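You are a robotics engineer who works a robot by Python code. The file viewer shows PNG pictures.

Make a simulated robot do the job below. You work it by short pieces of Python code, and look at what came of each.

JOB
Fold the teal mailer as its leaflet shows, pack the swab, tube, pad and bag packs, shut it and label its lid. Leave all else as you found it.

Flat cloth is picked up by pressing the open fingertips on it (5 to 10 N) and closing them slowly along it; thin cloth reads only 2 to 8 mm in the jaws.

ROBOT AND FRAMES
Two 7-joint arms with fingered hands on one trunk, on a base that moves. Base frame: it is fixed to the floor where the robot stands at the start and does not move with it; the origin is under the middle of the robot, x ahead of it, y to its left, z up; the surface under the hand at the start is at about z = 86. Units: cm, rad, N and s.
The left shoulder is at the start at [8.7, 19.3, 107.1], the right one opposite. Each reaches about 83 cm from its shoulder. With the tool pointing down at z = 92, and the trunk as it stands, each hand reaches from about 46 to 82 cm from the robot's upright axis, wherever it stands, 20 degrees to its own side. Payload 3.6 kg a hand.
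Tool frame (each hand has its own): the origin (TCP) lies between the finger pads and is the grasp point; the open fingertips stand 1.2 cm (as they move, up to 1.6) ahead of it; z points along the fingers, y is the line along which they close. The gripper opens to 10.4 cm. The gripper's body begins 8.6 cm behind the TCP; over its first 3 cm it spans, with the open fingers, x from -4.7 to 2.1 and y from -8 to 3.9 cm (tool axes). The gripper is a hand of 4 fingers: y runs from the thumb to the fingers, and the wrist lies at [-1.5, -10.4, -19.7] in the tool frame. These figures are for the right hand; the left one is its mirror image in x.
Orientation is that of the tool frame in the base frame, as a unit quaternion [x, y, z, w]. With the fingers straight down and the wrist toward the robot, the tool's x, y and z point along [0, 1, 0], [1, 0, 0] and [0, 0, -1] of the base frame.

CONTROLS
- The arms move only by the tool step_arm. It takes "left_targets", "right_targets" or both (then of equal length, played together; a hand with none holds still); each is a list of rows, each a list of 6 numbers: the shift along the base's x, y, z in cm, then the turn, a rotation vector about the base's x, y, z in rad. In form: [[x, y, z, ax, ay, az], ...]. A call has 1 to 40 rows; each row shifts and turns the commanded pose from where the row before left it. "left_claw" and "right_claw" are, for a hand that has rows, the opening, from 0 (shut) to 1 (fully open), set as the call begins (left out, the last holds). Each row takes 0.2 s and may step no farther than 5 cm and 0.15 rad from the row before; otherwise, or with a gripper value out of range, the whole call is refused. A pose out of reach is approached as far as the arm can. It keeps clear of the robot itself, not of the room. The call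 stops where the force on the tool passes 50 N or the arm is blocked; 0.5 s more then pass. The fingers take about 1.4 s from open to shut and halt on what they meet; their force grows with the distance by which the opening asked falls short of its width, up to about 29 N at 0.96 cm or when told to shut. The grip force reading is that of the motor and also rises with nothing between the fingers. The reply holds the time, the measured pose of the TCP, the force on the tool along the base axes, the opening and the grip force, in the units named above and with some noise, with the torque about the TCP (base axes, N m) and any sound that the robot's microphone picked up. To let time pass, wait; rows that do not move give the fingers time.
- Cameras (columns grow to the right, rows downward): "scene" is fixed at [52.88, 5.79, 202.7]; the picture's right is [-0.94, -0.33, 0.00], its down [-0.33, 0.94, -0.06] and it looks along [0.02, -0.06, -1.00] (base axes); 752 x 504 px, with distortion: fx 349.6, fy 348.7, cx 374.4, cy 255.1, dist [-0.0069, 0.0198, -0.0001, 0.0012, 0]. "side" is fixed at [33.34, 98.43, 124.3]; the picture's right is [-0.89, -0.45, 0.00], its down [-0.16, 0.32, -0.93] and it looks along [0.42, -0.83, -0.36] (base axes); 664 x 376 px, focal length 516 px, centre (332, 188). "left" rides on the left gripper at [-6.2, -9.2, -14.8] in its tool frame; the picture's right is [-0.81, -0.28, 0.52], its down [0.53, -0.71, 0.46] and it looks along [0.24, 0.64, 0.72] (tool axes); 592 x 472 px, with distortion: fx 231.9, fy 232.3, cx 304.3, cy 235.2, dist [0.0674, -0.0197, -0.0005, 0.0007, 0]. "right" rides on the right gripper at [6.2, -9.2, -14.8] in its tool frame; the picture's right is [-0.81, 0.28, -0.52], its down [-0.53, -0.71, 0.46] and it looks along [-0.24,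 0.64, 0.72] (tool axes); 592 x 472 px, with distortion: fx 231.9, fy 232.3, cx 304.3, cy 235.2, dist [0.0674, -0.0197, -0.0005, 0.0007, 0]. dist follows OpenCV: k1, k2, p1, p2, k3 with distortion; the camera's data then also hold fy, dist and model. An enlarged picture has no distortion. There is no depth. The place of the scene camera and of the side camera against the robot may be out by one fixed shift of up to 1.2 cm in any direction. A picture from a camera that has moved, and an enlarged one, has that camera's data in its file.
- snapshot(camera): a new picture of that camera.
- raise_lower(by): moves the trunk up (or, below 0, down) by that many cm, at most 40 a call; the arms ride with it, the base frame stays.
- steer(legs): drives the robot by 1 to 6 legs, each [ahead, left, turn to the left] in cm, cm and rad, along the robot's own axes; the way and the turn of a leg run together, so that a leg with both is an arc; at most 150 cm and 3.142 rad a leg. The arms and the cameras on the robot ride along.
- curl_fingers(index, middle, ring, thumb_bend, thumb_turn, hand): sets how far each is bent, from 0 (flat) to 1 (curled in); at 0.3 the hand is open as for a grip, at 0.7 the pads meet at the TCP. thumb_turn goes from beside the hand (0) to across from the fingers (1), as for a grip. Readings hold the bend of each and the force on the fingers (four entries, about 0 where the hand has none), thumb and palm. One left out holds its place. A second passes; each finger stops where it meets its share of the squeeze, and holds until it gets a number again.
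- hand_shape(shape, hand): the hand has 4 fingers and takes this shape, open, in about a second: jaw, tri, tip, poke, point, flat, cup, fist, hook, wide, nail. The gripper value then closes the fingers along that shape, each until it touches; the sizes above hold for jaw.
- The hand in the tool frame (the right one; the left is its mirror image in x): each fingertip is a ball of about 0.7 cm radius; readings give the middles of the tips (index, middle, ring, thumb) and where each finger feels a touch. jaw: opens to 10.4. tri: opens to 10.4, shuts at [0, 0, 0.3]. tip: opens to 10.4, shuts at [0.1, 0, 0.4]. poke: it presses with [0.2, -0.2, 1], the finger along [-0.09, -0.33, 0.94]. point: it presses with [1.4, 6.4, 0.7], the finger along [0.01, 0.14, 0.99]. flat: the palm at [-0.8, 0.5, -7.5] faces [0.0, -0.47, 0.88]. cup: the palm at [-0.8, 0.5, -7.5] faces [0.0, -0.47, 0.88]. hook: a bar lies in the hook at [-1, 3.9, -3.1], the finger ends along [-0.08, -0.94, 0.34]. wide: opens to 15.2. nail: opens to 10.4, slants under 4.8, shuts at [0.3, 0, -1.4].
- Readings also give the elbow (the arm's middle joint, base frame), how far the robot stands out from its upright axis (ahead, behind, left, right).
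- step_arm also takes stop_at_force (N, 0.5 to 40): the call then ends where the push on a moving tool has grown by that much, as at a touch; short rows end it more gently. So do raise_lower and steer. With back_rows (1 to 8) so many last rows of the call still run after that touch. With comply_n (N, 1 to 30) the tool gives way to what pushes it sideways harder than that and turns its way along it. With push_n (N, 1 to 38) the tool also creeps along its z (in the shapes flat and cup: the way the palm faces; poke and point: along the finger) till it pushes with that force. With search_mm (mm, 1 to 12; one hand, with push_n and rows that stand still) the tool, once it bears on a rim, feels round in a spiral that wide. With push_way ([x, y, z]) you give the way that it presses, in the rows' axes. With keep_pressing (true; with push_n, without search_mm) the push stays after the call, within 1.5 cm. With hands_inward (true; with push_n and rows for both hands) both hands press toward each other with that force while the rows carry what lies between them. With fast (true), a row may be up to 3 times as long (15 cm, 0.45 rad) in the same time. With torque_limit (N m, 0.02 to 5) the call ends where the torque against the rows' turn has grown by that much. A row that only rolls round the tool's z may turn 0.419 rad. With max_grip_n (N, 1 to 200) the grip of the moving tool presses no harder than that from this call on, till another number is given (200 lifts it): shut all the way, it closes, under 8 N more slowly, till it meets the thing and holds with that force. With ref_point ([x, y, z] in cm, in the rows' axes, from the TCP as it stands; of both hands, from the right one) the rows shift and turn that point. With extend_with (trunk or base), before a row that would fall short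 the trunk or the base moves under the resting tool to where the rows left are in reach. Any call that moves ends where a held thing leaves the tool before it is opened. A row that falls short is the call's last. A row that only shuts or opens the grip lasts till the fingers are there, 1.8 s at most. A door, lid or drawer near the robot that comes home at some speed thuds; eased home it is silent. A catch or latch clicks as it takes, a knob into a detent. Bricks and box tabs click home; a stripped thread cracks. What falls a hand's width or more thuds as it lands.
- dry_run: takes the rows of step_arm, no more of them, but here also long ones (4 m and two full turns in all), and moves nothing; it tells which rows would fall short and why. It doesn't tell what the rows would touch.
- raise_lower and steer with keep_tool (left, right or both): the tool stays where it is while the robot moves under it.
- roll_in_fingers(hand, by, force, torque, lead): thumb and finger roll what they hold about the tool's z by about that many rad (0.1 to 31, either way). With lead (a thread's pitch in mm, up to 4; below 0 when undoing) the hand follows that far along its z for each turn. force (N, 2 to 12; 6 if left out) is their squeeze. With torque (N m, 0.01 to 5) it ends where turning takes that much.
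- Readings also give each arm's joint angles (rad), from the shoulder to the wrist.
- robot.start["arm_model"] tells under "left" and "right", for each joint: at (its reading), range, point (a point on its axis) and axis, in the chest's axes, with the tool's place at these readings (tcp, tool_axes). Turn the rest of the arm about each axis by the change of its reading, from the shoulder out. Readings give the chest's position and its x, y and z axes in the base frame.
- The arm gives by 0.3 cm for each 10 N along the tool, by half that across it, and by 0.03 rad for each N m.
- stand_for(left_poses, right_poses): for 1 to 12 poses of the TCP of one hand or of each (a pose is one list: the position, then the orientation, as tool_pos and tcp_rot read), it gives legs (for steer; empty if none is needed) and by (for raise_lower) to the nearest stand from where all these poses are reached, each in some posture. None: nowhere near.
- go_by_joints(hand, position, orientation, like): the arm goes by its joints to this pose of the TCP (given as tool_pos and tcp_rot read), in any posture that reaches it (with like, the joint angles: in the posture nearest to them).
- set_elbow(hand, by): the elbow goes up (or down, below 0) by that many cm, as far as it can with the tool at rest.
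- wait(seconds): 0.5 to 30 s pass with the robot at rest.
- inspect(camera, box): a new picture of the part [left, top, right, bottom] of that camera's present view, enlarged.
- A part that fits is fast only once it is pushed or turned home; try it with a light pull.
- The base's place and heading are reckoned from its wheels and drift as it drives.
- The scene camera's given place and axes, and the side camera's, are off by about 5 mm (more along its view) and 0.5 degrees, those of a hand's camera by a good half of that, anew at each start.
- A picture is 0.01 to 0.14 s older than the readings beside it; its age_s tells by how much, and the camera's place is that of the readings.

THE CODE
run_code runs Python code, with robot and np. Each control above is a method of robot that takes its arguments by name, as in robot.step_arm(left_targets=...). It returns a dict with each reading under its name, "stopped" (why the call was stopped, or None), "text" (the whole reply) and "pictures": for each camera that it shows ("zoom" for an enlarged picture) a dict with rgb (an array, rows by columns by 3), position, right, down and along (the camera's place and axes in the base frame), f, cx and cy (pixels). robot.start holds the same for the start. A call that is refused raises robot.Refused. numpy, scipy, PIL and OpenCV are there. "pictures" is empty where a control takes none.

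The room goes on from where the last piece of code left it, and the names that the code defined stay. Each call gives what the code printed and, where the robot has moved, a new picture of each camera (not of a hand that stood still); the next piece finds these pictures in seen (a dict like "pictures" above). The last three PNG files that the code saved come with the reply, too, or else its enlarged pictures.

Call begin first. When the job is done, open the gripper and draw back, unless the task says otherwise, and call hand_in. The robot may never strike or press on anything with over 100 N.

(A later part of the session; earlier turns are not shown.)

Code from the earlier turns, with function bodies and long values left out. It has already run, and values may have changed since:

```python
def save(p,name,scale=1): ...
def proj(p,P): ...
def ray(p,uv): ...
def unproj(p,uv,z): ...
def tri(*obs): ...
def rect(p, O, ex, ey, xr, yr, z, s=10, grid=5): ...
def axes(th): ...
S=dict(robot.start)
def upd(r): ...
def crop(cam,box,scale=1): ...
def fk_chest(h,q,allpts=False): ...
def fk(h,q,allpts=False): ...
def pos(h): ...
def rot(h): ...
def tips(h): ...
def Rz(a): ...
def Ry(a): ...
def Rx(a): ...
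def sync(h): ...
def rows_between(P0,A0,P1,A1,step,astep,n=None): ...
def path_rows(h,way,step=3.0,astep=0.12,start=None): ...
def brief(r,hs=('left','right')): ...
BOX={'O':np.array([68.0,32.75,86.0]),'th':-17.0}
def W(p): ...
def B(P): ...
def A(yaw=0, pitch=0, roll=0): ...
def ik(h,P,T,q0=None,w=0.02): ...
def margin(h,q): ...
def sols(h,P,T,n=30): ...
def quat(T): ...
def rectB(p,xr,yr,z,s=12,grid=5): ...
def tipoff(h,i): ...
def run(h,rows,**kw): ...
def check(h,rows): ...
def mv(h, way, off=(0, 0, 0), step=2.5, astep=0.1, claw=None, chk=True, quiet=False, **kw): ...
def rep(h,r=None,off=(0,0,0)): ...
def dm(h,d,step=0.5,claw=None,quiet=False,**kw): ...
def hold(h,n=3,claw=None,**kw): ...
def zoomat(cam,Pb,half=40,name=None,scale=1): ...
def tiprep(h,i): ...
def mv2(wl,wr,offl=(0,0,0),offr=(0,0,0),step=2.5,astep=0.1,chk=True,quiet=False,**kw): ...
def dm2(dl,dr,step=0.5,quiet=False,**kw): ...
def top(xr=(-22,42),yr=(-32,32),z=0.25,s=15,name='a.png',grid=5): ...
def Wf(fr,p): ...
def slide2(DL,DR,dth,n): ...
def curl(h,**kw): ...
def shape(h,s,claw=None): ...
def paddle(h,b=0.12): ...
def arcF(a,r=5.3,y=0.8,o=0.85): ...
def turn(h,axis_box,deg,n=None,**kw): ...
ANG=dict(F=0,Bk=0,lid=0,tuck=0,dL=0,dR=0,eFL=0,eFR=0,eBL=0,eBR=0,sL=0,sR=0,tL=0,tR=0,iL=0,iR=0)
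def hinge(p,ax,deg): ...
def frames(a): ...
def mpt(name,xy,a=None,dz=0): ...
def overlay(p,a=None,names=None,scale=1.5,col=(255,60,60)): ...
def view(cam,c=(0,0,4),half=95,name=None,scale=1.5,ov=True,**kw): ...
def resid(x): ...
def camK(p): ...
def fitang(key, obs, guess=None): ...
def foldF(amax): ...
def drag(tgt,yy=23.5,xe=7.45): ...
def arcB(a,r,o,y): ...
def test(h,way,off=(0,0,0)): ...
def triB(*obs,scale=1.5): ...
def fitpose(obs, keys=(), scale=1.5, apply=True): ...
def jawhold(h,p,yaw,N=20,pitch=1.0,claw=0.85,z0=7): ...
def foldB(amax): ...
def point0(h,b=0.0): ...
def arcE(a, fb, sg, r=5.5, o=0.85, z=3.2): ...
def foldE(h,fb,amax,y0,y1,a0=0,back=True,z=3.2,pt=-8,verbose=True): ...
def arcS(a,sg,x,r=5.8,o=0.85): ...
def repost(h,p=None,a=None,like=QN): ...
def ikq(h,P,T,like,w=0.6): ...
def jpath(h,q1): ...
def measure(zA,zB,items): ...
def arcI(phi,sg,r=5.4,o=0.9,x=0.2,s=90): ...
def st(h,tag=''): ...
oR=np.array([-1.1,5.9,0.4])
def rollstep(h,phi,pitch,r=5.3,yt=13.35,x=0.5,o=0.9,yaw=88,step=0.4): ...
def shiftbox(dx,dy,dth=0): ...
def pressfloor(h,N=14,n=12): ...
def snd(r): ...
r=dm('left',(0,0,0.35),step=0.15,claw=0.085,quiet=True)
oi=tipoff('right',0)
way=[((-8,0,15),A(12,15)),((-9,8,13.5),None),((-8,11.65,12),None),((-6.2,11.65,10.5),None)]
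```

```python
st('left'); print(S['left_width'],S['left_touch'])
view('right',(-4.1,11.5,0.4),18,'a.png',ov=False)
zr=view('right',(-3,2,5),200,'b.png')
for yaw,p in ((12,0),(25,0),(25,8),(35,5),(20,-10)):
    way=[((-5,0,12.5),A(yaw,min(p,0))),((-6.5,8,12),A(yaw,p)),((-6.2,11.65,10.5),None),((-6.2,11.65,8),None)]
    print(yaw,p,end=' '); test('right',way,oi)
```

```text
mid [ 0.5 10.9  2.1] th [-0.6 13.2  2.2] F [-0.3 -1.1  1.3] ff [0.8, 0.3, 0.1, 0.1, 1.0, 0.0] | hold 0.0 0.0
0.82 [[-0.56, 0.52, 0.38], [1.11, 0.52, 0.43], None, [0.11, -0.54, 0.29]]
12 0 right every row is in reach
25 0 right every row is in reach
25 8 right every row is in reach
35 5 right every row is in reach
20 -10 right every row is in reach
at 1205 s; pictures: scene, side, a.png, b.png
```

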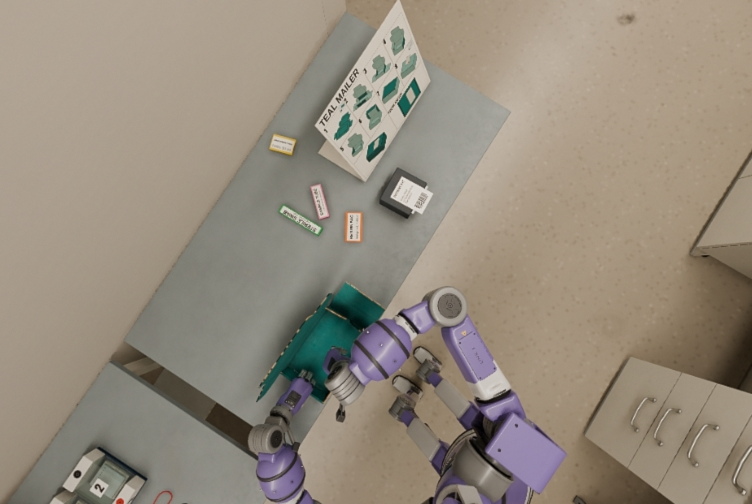

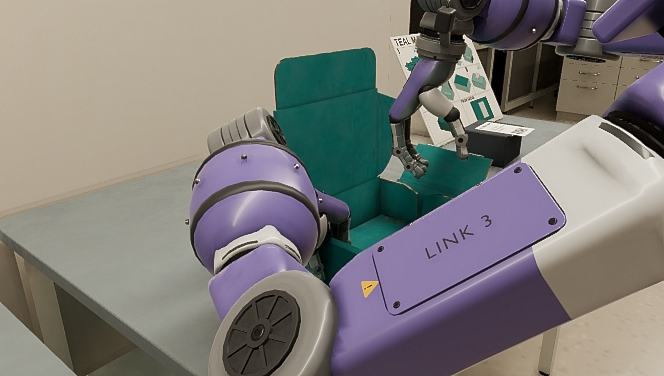

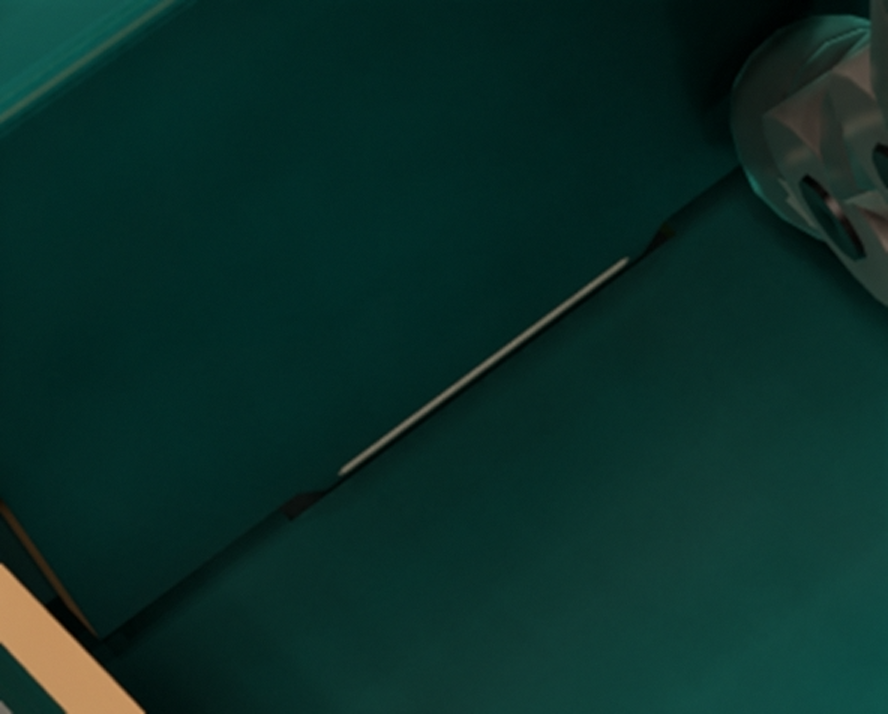

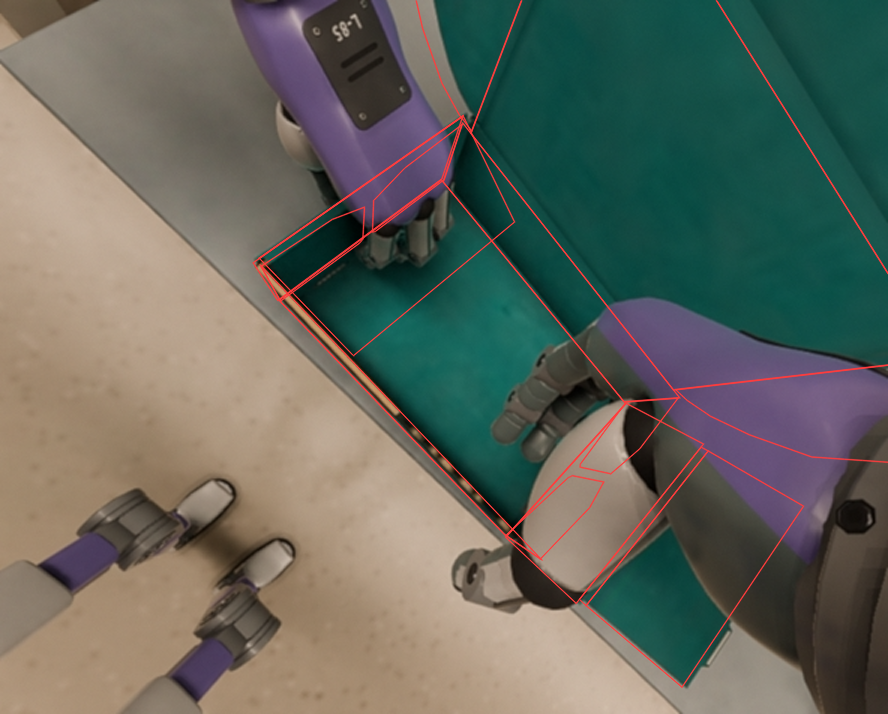

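```python
print([k for k in S if not k.startswith(('left_','right_','stopped'))])
_known=set(['time_s','text','pictures','stopped','arm_model','trunk travel left (down, up)','robot x, y, heading','stands out','chest position','chest axes'])
_upd0=upd
def upd(r):
    for l in r['text'].split('\n'):
        k=l.split(':')[0]
        if not(k in _known or k.startswith(('left','right'))): print('   >>',l[:200])
    return _upd0(r)
hold('left',1)
view('scene',(4,11.5,0.5),12,'a.png',ov=False)
view('left',(-7.6,11.9,7.5),25,'b.png',ov=False)
```

```text
['text', 'time_s', 'trunk travel left (down, up)', 'robot x, y, heading', 'stands out', 'chest position', 'chest axes', 'pictures', 'arm_model', "left joints allow a turn about the tool's z of", "right joints allow a turn about the tool's z of", 'left hand out of reach, approached as far as the arm can', 'right hand out of reach, approached as far as the arm can']
at 1206 s; pictures: scene, side, a.png, b.png
```

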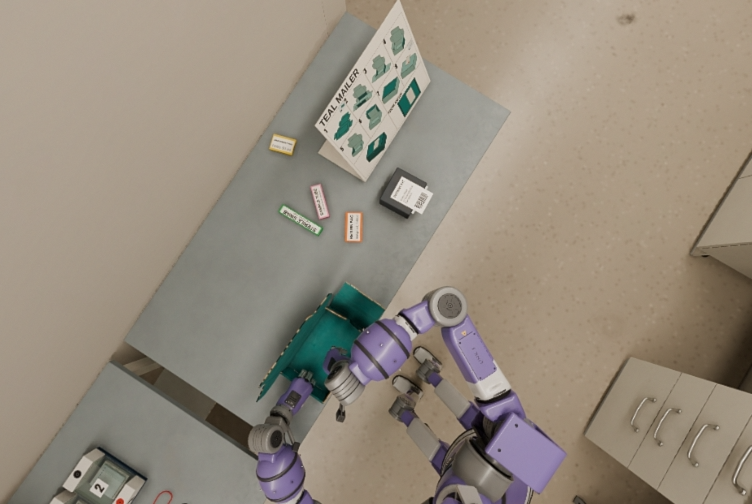

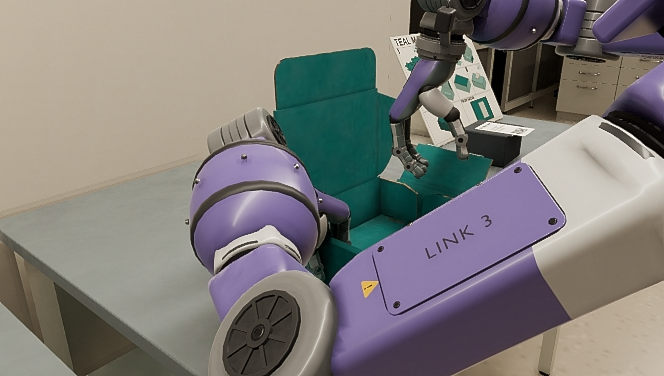

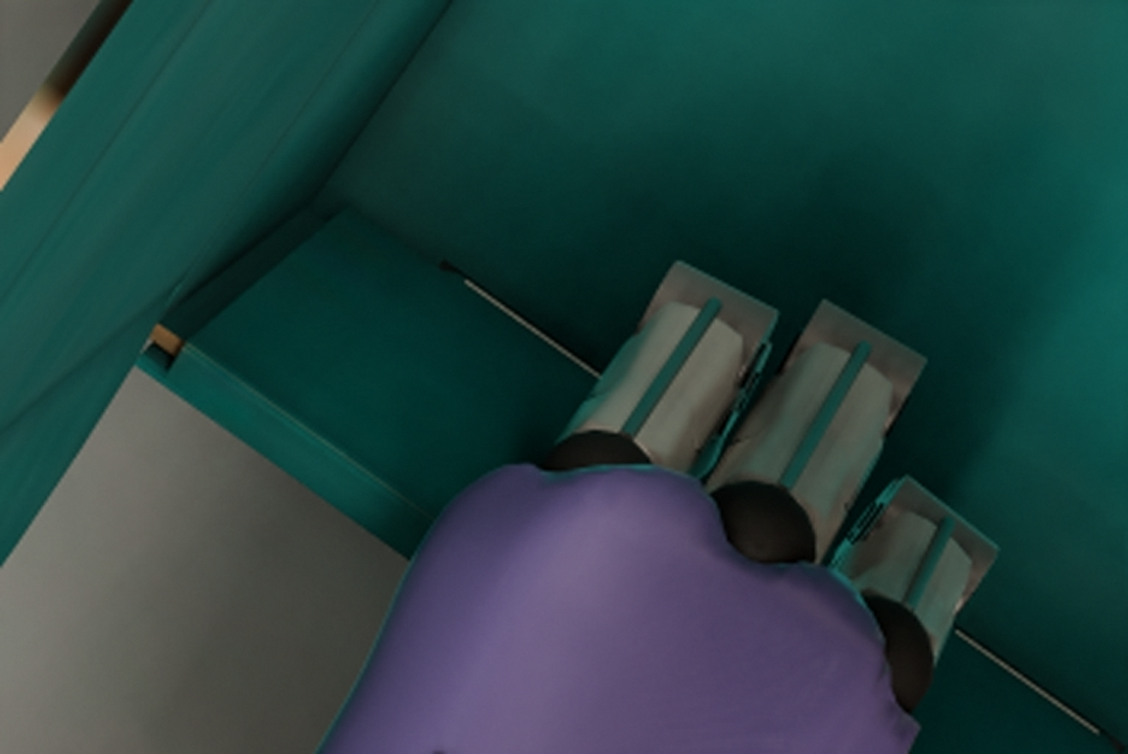

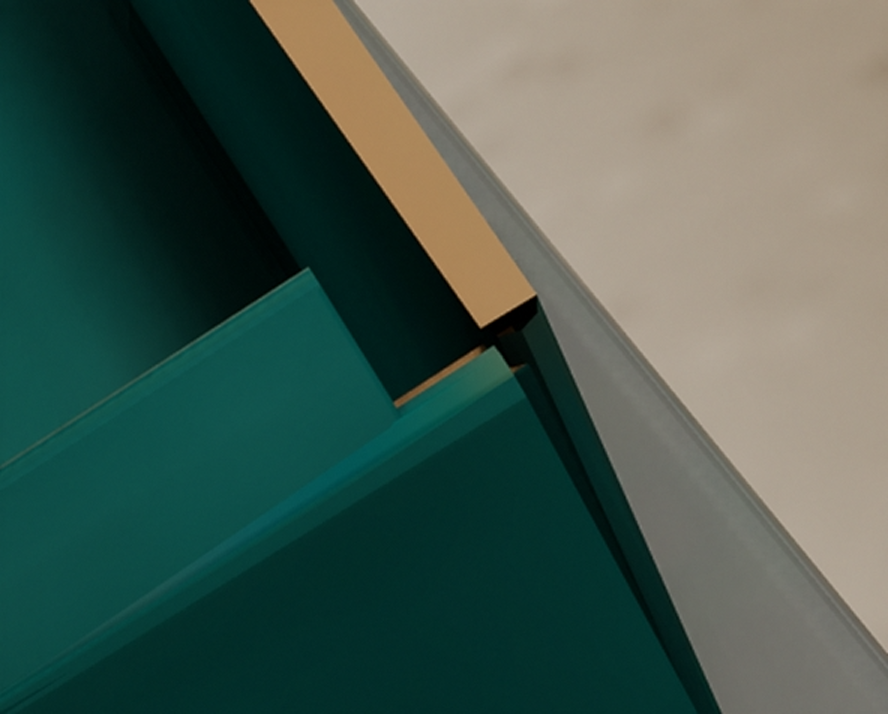

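```python
hold('left',4,claw=0.05); st('left'); print(S['left_width'],S['left_gripper_force'])
way=[((-5,0,12.5),A(20,0)),((-6.8,8,12),A(20,6)),((-6.4,11.65,10.2),None)]
mv('right',way,off=oi,step=1.2); st('left')
print(B(tips('right')).round(2))
zr=view('right',(-5,11.7,7.5),90,'a.png')
zl=view('left',(-5,11.7,7.5),90,'b.png')
```

```text
mid [ 0.4 11.1  2.2] th [-0.8 13.2  2.4] F [-0.3 -0.6  0. ] ff [3.7, 1.6, 0.5, 0.1, 5.5, 0.0] | hold 0.0 0.0
0.81 7.1
  right pt [-6.33 11.52 10.13] F [-0.1  0.1 -0.3] ff [0.0, 0.0, 0.1, 0.1, 0.0, 0.0] w 5.18 
 mid [ 0.4 11.1  2.2] th [-0.8 13.3  2.4] F [ 0.3 -0.1  0. ] ff [3.4, 1.9, 0.9, 0.1, 6.2, 0.0] | hold 0.0 0.0
[[ -6.33  11.52  10.13]
 [ -5.79   9.97  10.15]
 [ -5.22   8.33  10.49]
 [-12.47   8.68   9.51]]
at 1211 s; pictures: scene, right, side, a.png, b.png
```

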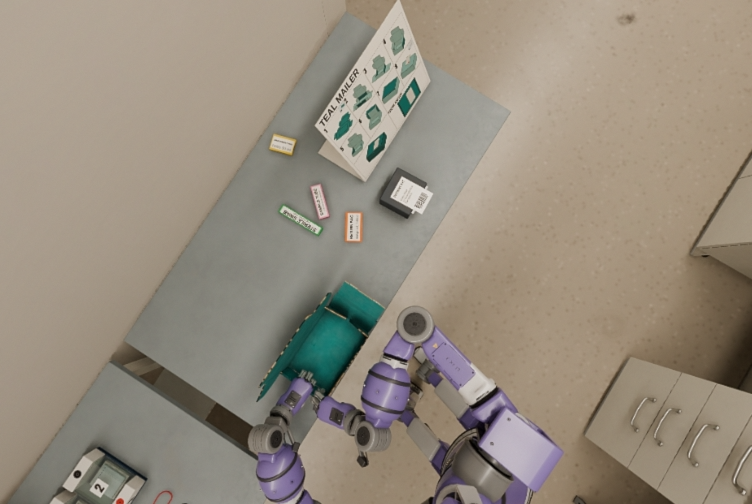

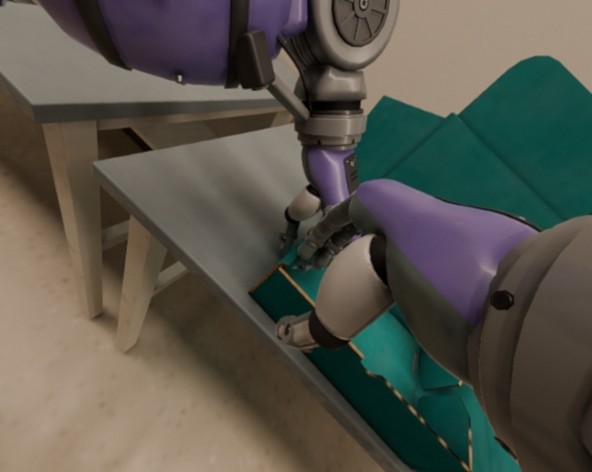

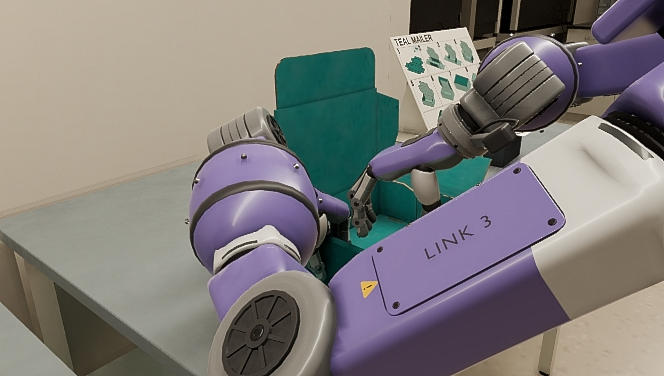

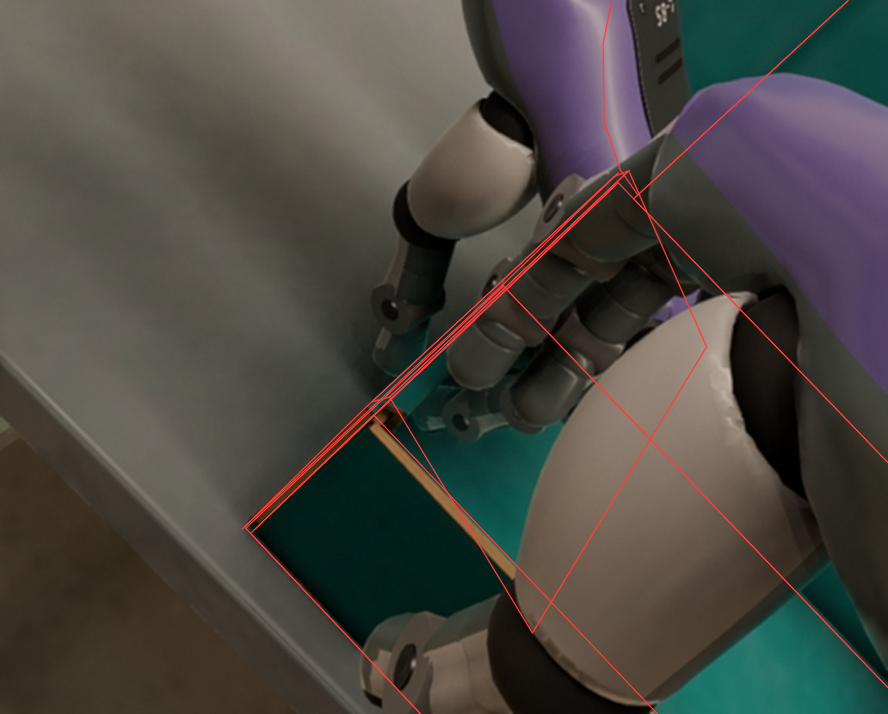

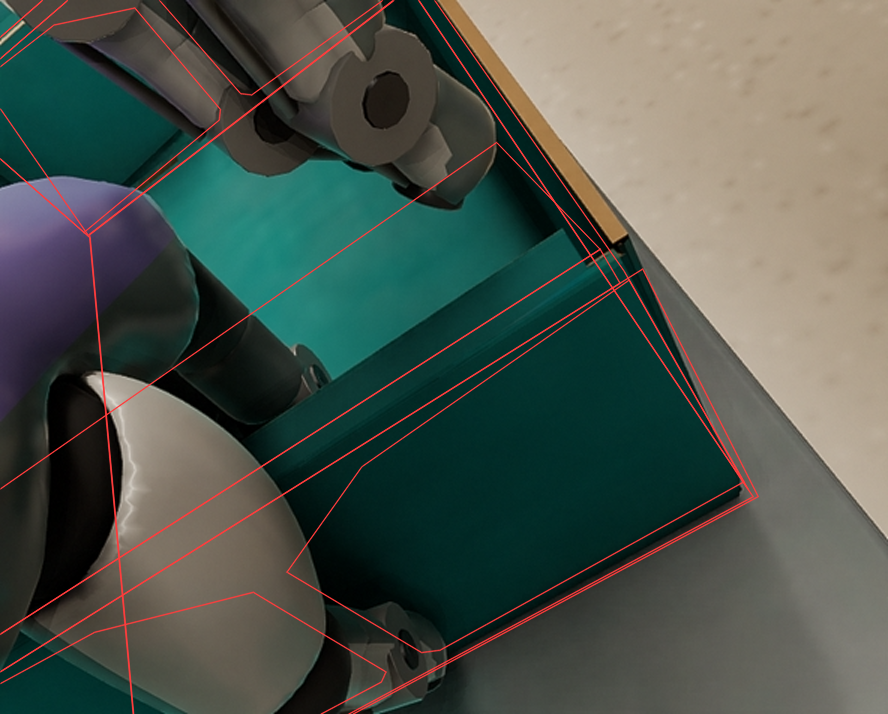

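```python
dm('right',(0.2,0.12,-1.2),step=0.4,quiet=True); tiprep('right',0)
for i in range(10):
    r=dm('right',(0,0,-0.2),step=0.2,quiet=True); tiprep('right',0)
    if S['right_finger forces'][0]>17 or 'click' in r['text']: break
print(S['right_touch']); st('left')
zr=view('right',(-6.5,11.7,7.5),40,'a.png',ov=False)
view('scene',(4,11.5,0.5),12,'b.png',ov=False)
zl=view('left',(-6,11.7,7.5),50,'c.png',ov=False)
```

```text
tip [-6.12 11.54  9.1 ] F [0.4 0.1 0.2] ff [0.0, 0.1, 0.0, 0.0, 0.1, 0.1]
   tip [-6.07 11.66  8.77] F [-0.4  0.5  0.4] ff [0.5, 0.0, 0.0, 0.0, 0.0, 0.0]
   tip [-6.17 11.56  8.65] F [-1.1 -0.8  2.5] ff [2.8, 0.0, 0.0, 0.0, 0.1, 0.0]
   tip [-6.19 11.53  8.63] F [-1.5  0.1  6.9] ff [6.6, 0.0, 0.0, 0.0, 0.0, 0.0]
   tip [-6.25 11.67  8.52] F [-0.2 -3.  11. ] ff [10.7, 0.1, 0.0, 0.1, 0.0, 0.0]
   tip [-6.32 11.66  8.58] F [-1.1 -2.4 12.6] ff [12.2, 0.0, 0.0, 0.1, 0.0, 0.0]
   tip [-6.29 11.83  8.47] F [-2.2 -2.2 14.3] ff [14.0, 0.0, 0.0, 0.1, 0.0, 0.0]
   tip [-6.15 11.8   8.35] F [-2.2 -2.8 15.5] ff [15.5, 0.0, 0.1, 0.0, 0.0, 0.0]
   >> heard: click, click
   tip [-6.14 11.78  8.33] F [-3.8 -3.2 17.9] ff [17.5, 0.0, 0.1, 0.0, 0.0, 0.0]
[[0.75, 3.51, 1.13], None, None, None]
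 mid [ 0.5 11.   2.2] th [-0.7 13.2  2.2] F [ 1.4  1.3 -1.3] ff [1.3, 1.2, 0.3, 0.0, 4.3, 0.1] | hold 0.0 0.0
at 1217 s; pictures: scene, right, side, a.png, b.png, c.png
```

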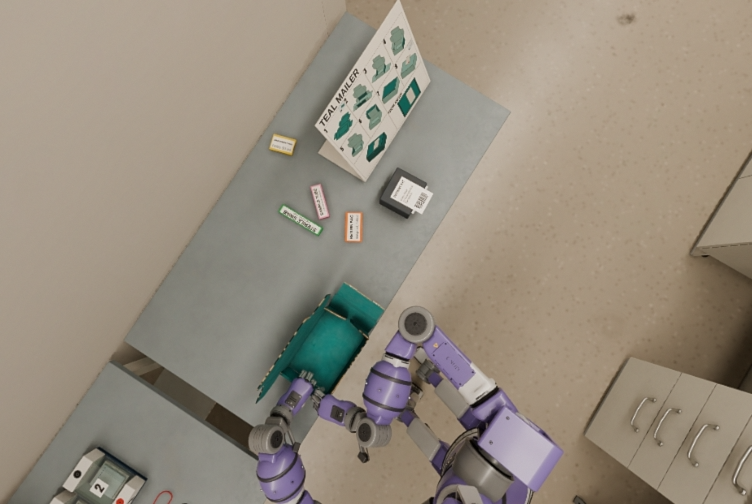

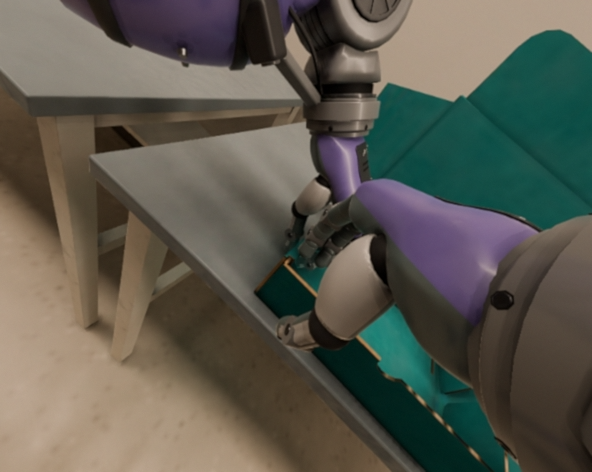

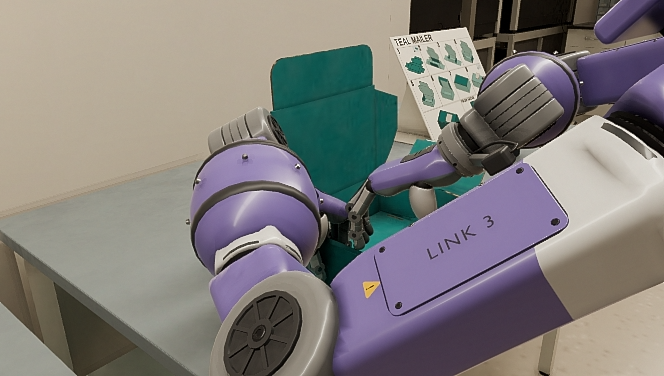

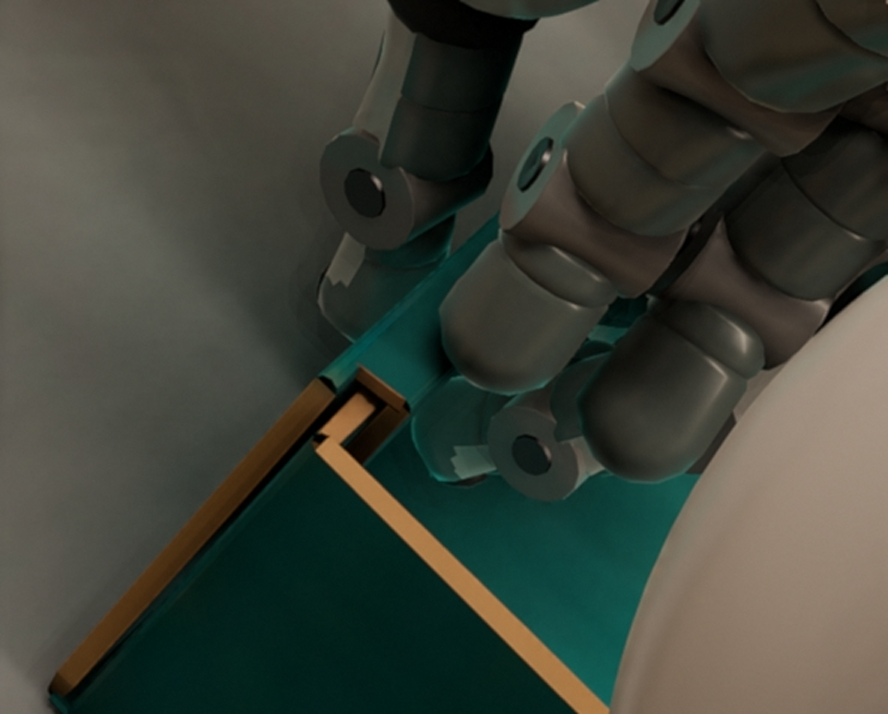

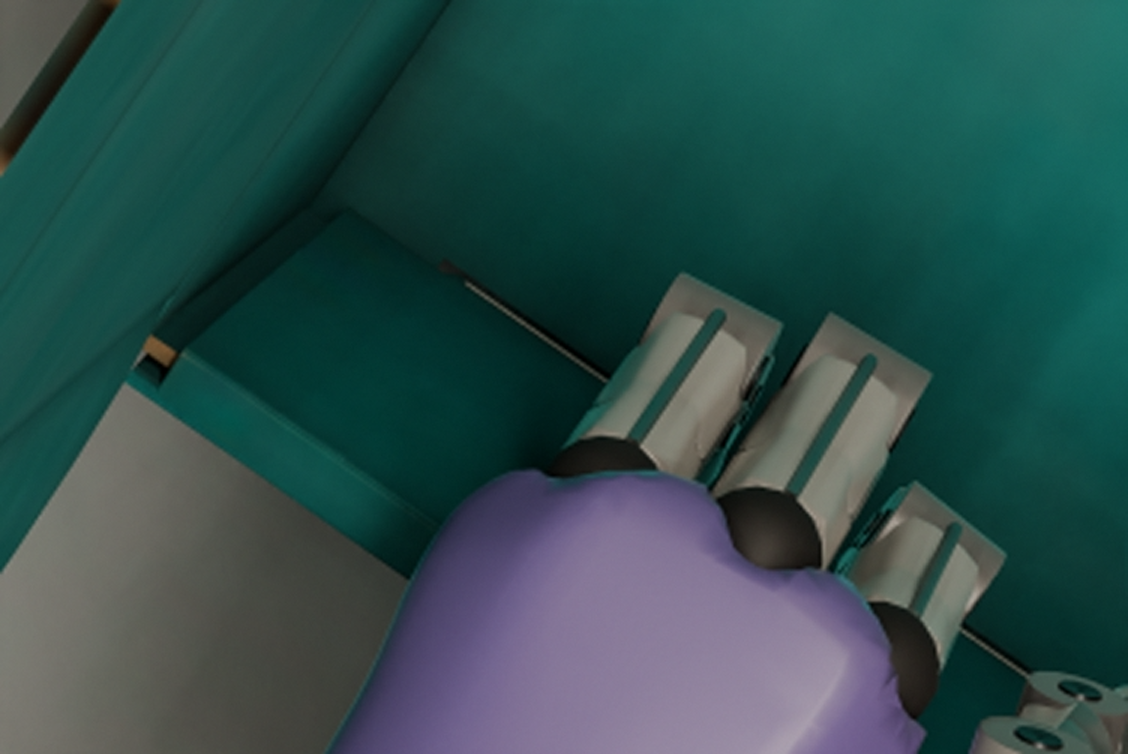

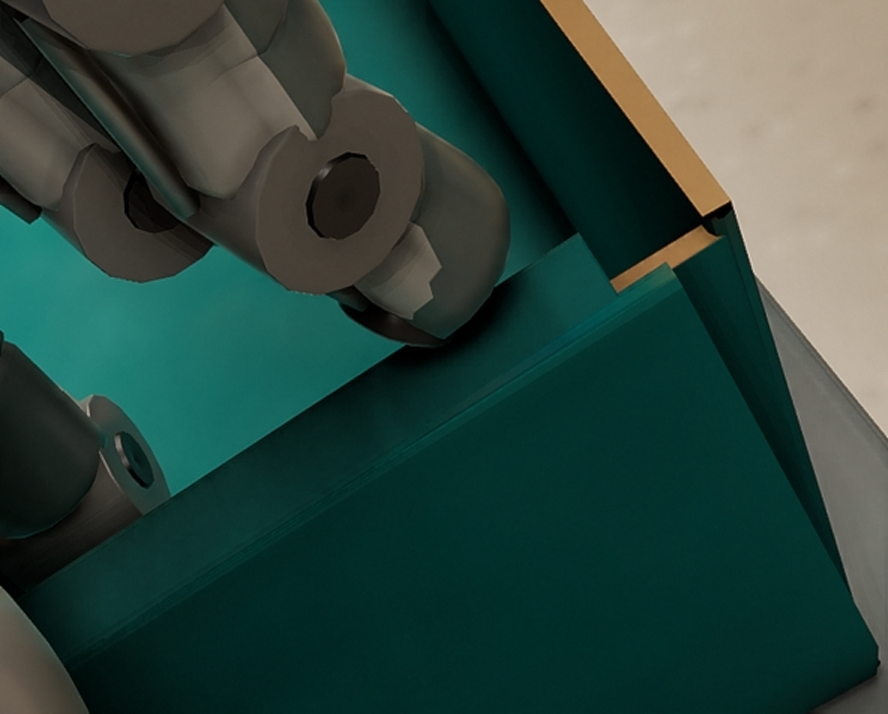

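```python
dm('right',(0,-0.2,2.0),step=0.3,quiet=True); st('left')
mv('right',[((-6,9,13),None),((-4,-3,15),A(20,0))],off=oi,step=1.5)
hold('left',4,claw=0.35); st('left')
dm('left',(0,0,8),step=1.0); 
ANG.update(tL=88,iL=92,sL=90,F=86,Bk=87)
zr=view('right',(-1,3,4),230,'a.png')
zs=view('scene',(0,0,5),70,'b.png')
view('right',(-4.1,11.5,0.4),18,'c.png',ov=False)
```

```text
mid [ 0.6 11.   2.3] th [-0.6 13.1  2.3] F [-0.8 -0.4  0.4] ff [2.9, 2.0, 0.8, 0.1, 5.7, 0.1] | hold 0.0 0.0
  right pt [-3.64 -2.97 14.88] F [-0.8  0.8 -0.1] ff [0.0, 0.1, 0.0, 0.1, 0.0, 0.0] w 5.18 
 mid [0.6 9.6 2.1] th [-0.6 14.8  2.3] F [ 0.  -1.2  0.1] ff [0.0, 0.1, 0.1, 0.1, 0.0, 0.1] | hold 0.1 0.1
  left pt [-0.65 12.14 10.61] F [-0.3  0.   0.5] ff [0.1, 0.1, 0.0, 0.0, 0.0, 0.1] w 3.52
at 1226 s; pictures: scene, right, left, side, a.png, b.png, c.png
```

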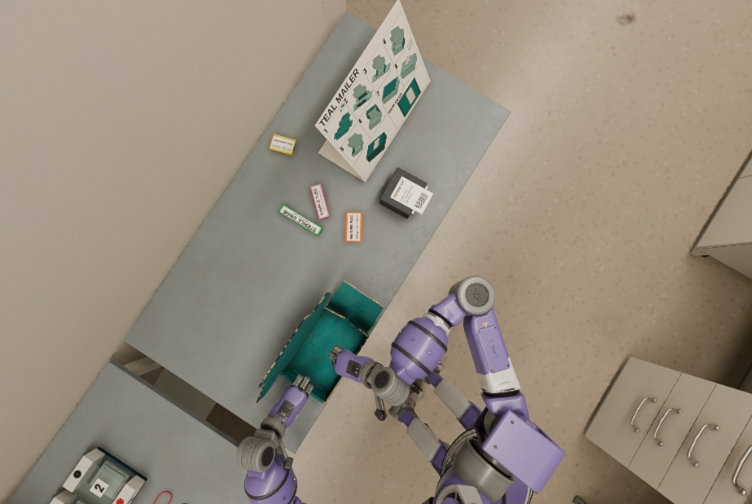

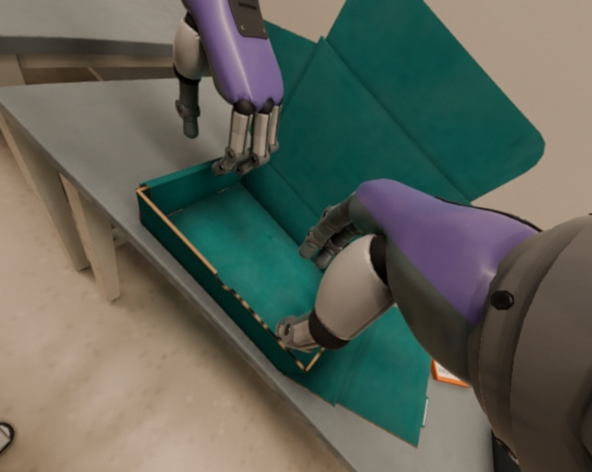

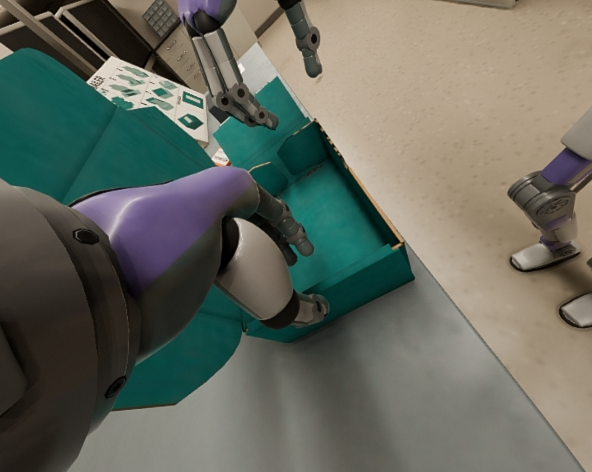

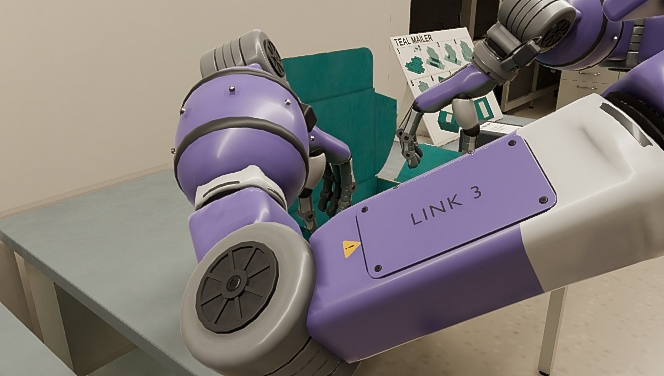

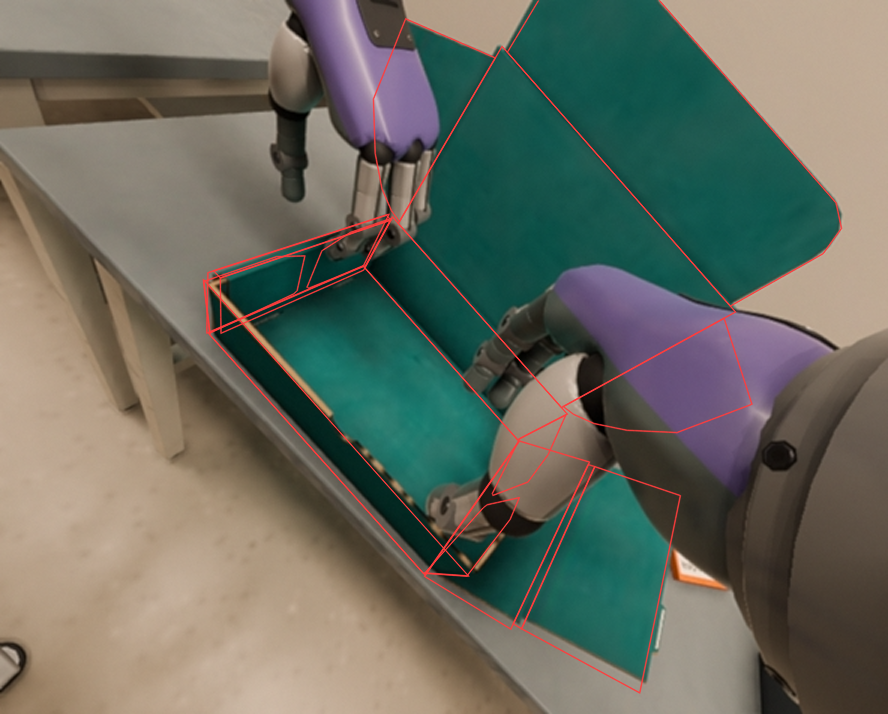

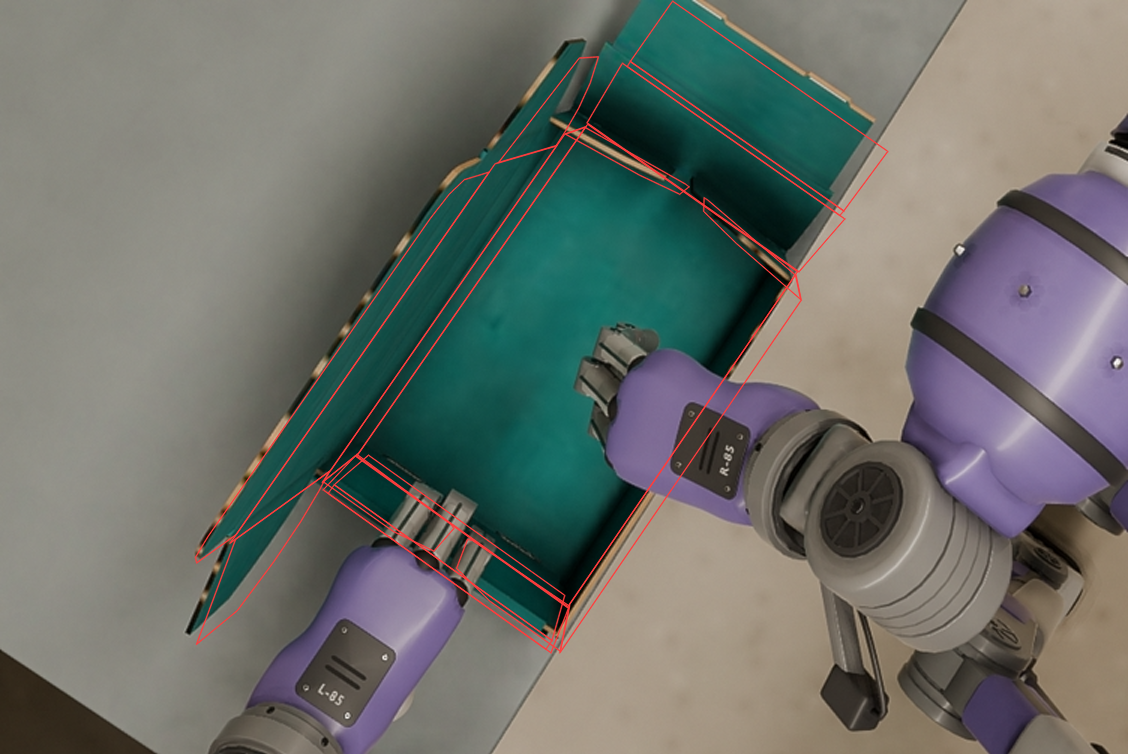

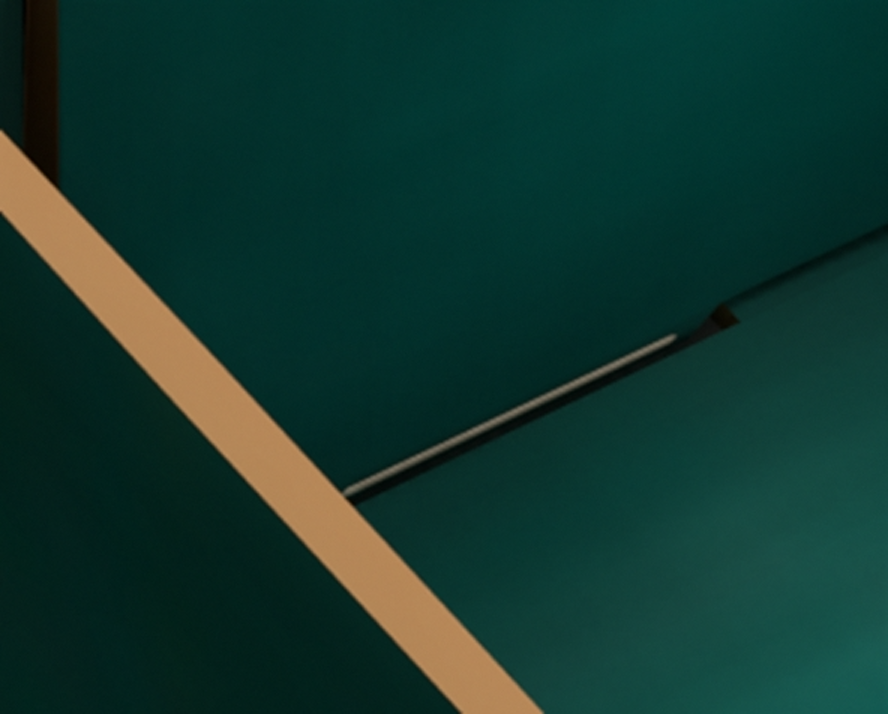

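```python
fitpose([(zr,'F',(-15.12,12),(214,284)),(zr,'F',(-15.12,-12),(478,570)),(zr,'sR',(-7.95,-19.6),(521,618)),(zr,'iR',(-7.3,-27.27),(645,680)),(zr,'lid',(30.52,11.2),(501,49)),(zr,'lid',(30.52,-11.2),(737,311))],keys=('F','sR','lid'))
print(S['robot x, y, heading'], B(np.array(S['robot x, y, heading'][:2]+[86])).round(1), np.degrees(S['robot x, y, heading'][2])-BOX['th'])
o6=np.array([-1.1,3.8,0.4])
def wayR(yaw0,p0):
    w=[((-2,-10,20),A(40,10)),((0,-26,18),A(yaw0,p0-10)),(arcS(45,-1,0.5,13.3,2.2),A(yaw0,p0))]
    for a in (60,75,90): w.append((arcS(a,-1,0.5,13.0,0.9),A(yaw0+(85-yaw0)*(a-45)/60,p0)))
    for phi,p in ((30,40),(60,30),(90,19),(120,12),(150,4),(180,0)): w.append((arcI(phi,-1,5.0,0.9,0.5),A(88,p)))
    return w
for y0,p0 in ((85,50),(70,50),(60,45)):
    w=wayR(y0,p0); test('right',w,o6)
test('left',[((-1,6,16),A(-60,0)),((0,3,12),A(-38,1)),((0,3,1.3),None)])
```

```text
shift [ 0.93 -0.25  0.8 ] {'F': np.float64(82.9), 'sR': np.float64(45.4), 'lid': np.float64(2.5)} res [-1. -2. -0.  0.  1.  1.  2.  0.  1. -2.  0.  1.]
in table frame [ 3.28 -1.19  0.  ] -1.29
[11.85, 49.71, -0.304] [-50.3   3.8   0. ] -2.9743201269414676
right every row is in reach
right every row is in reach
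right every row is in reach
left every row is in reach
at 1226 s; pictures: scene, side
```

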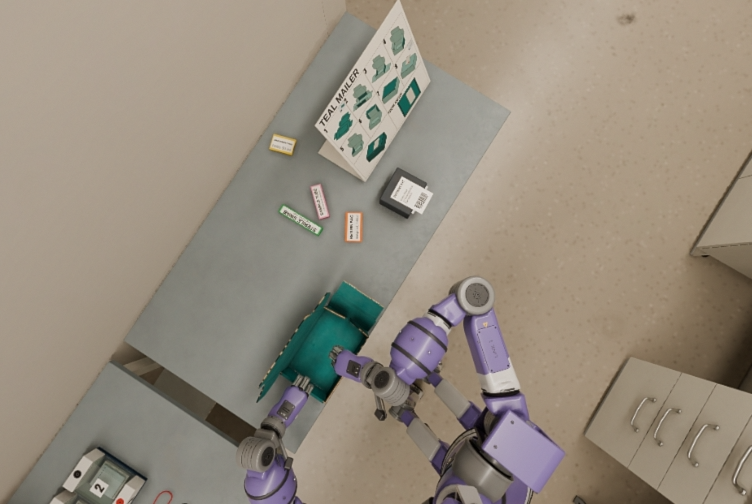

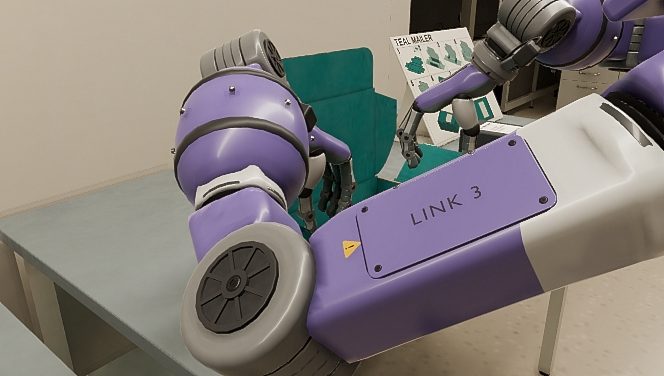

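```python
mv('right',[((-2,-10,20),A(40,10)),((0,-25,20),A(80,35))],off=o6,step=2,claw=0.6)
oL=np.array([1.1,5.9,0.4])
mv('left',[((0,8,14),A(-70,0))],step=2); hold('left',3,claw=1.0)
mv('left',[((1,5,14),A(-35,-10)),((-2.4,3.5,12),A(-15,-30))],off=oL,step=1.5)
curl('left',thumb_bend=0.37)
print(B(tips('left')).round(2),S['left_joint angles'])
zr=view('right',(0,-8,5),200,'a.png')
zl=view('left',(-2,0,5),230,'b.png')
```

```text
right pt [ -0.21 -25.    19.86] F [-0.2 -0.3 -0.5] ff [0.0, 0.1, 0.1, 0.0, 0.1, 0.1] w 6.03 
  left pt [-0.2   8.02 13.95] F [-0.3 -0.7  0.4] ff [0.1, 0.0, 0.0, 0.0, 0.0, 0.0] w 3.52 
  left pt [-2.26  3.59 12.19] F [-0.1  1.  -0.9] ff [0.0, 0.1, 0.0, 0.0, 0.1, 0.1] w 9.63 
[[ -2.67   1.91  12.25]
 [ -2.27   3.58  12.24]
 [ -1.62   5.16  12.61]
 [-11.9    4.77  17.75]] [1.77, 0.422, -1.171, 1.834, 1.314, -1.854, 1.096]
at 1237 s; pictures: scene, right, left, side, a.png, b.png
```

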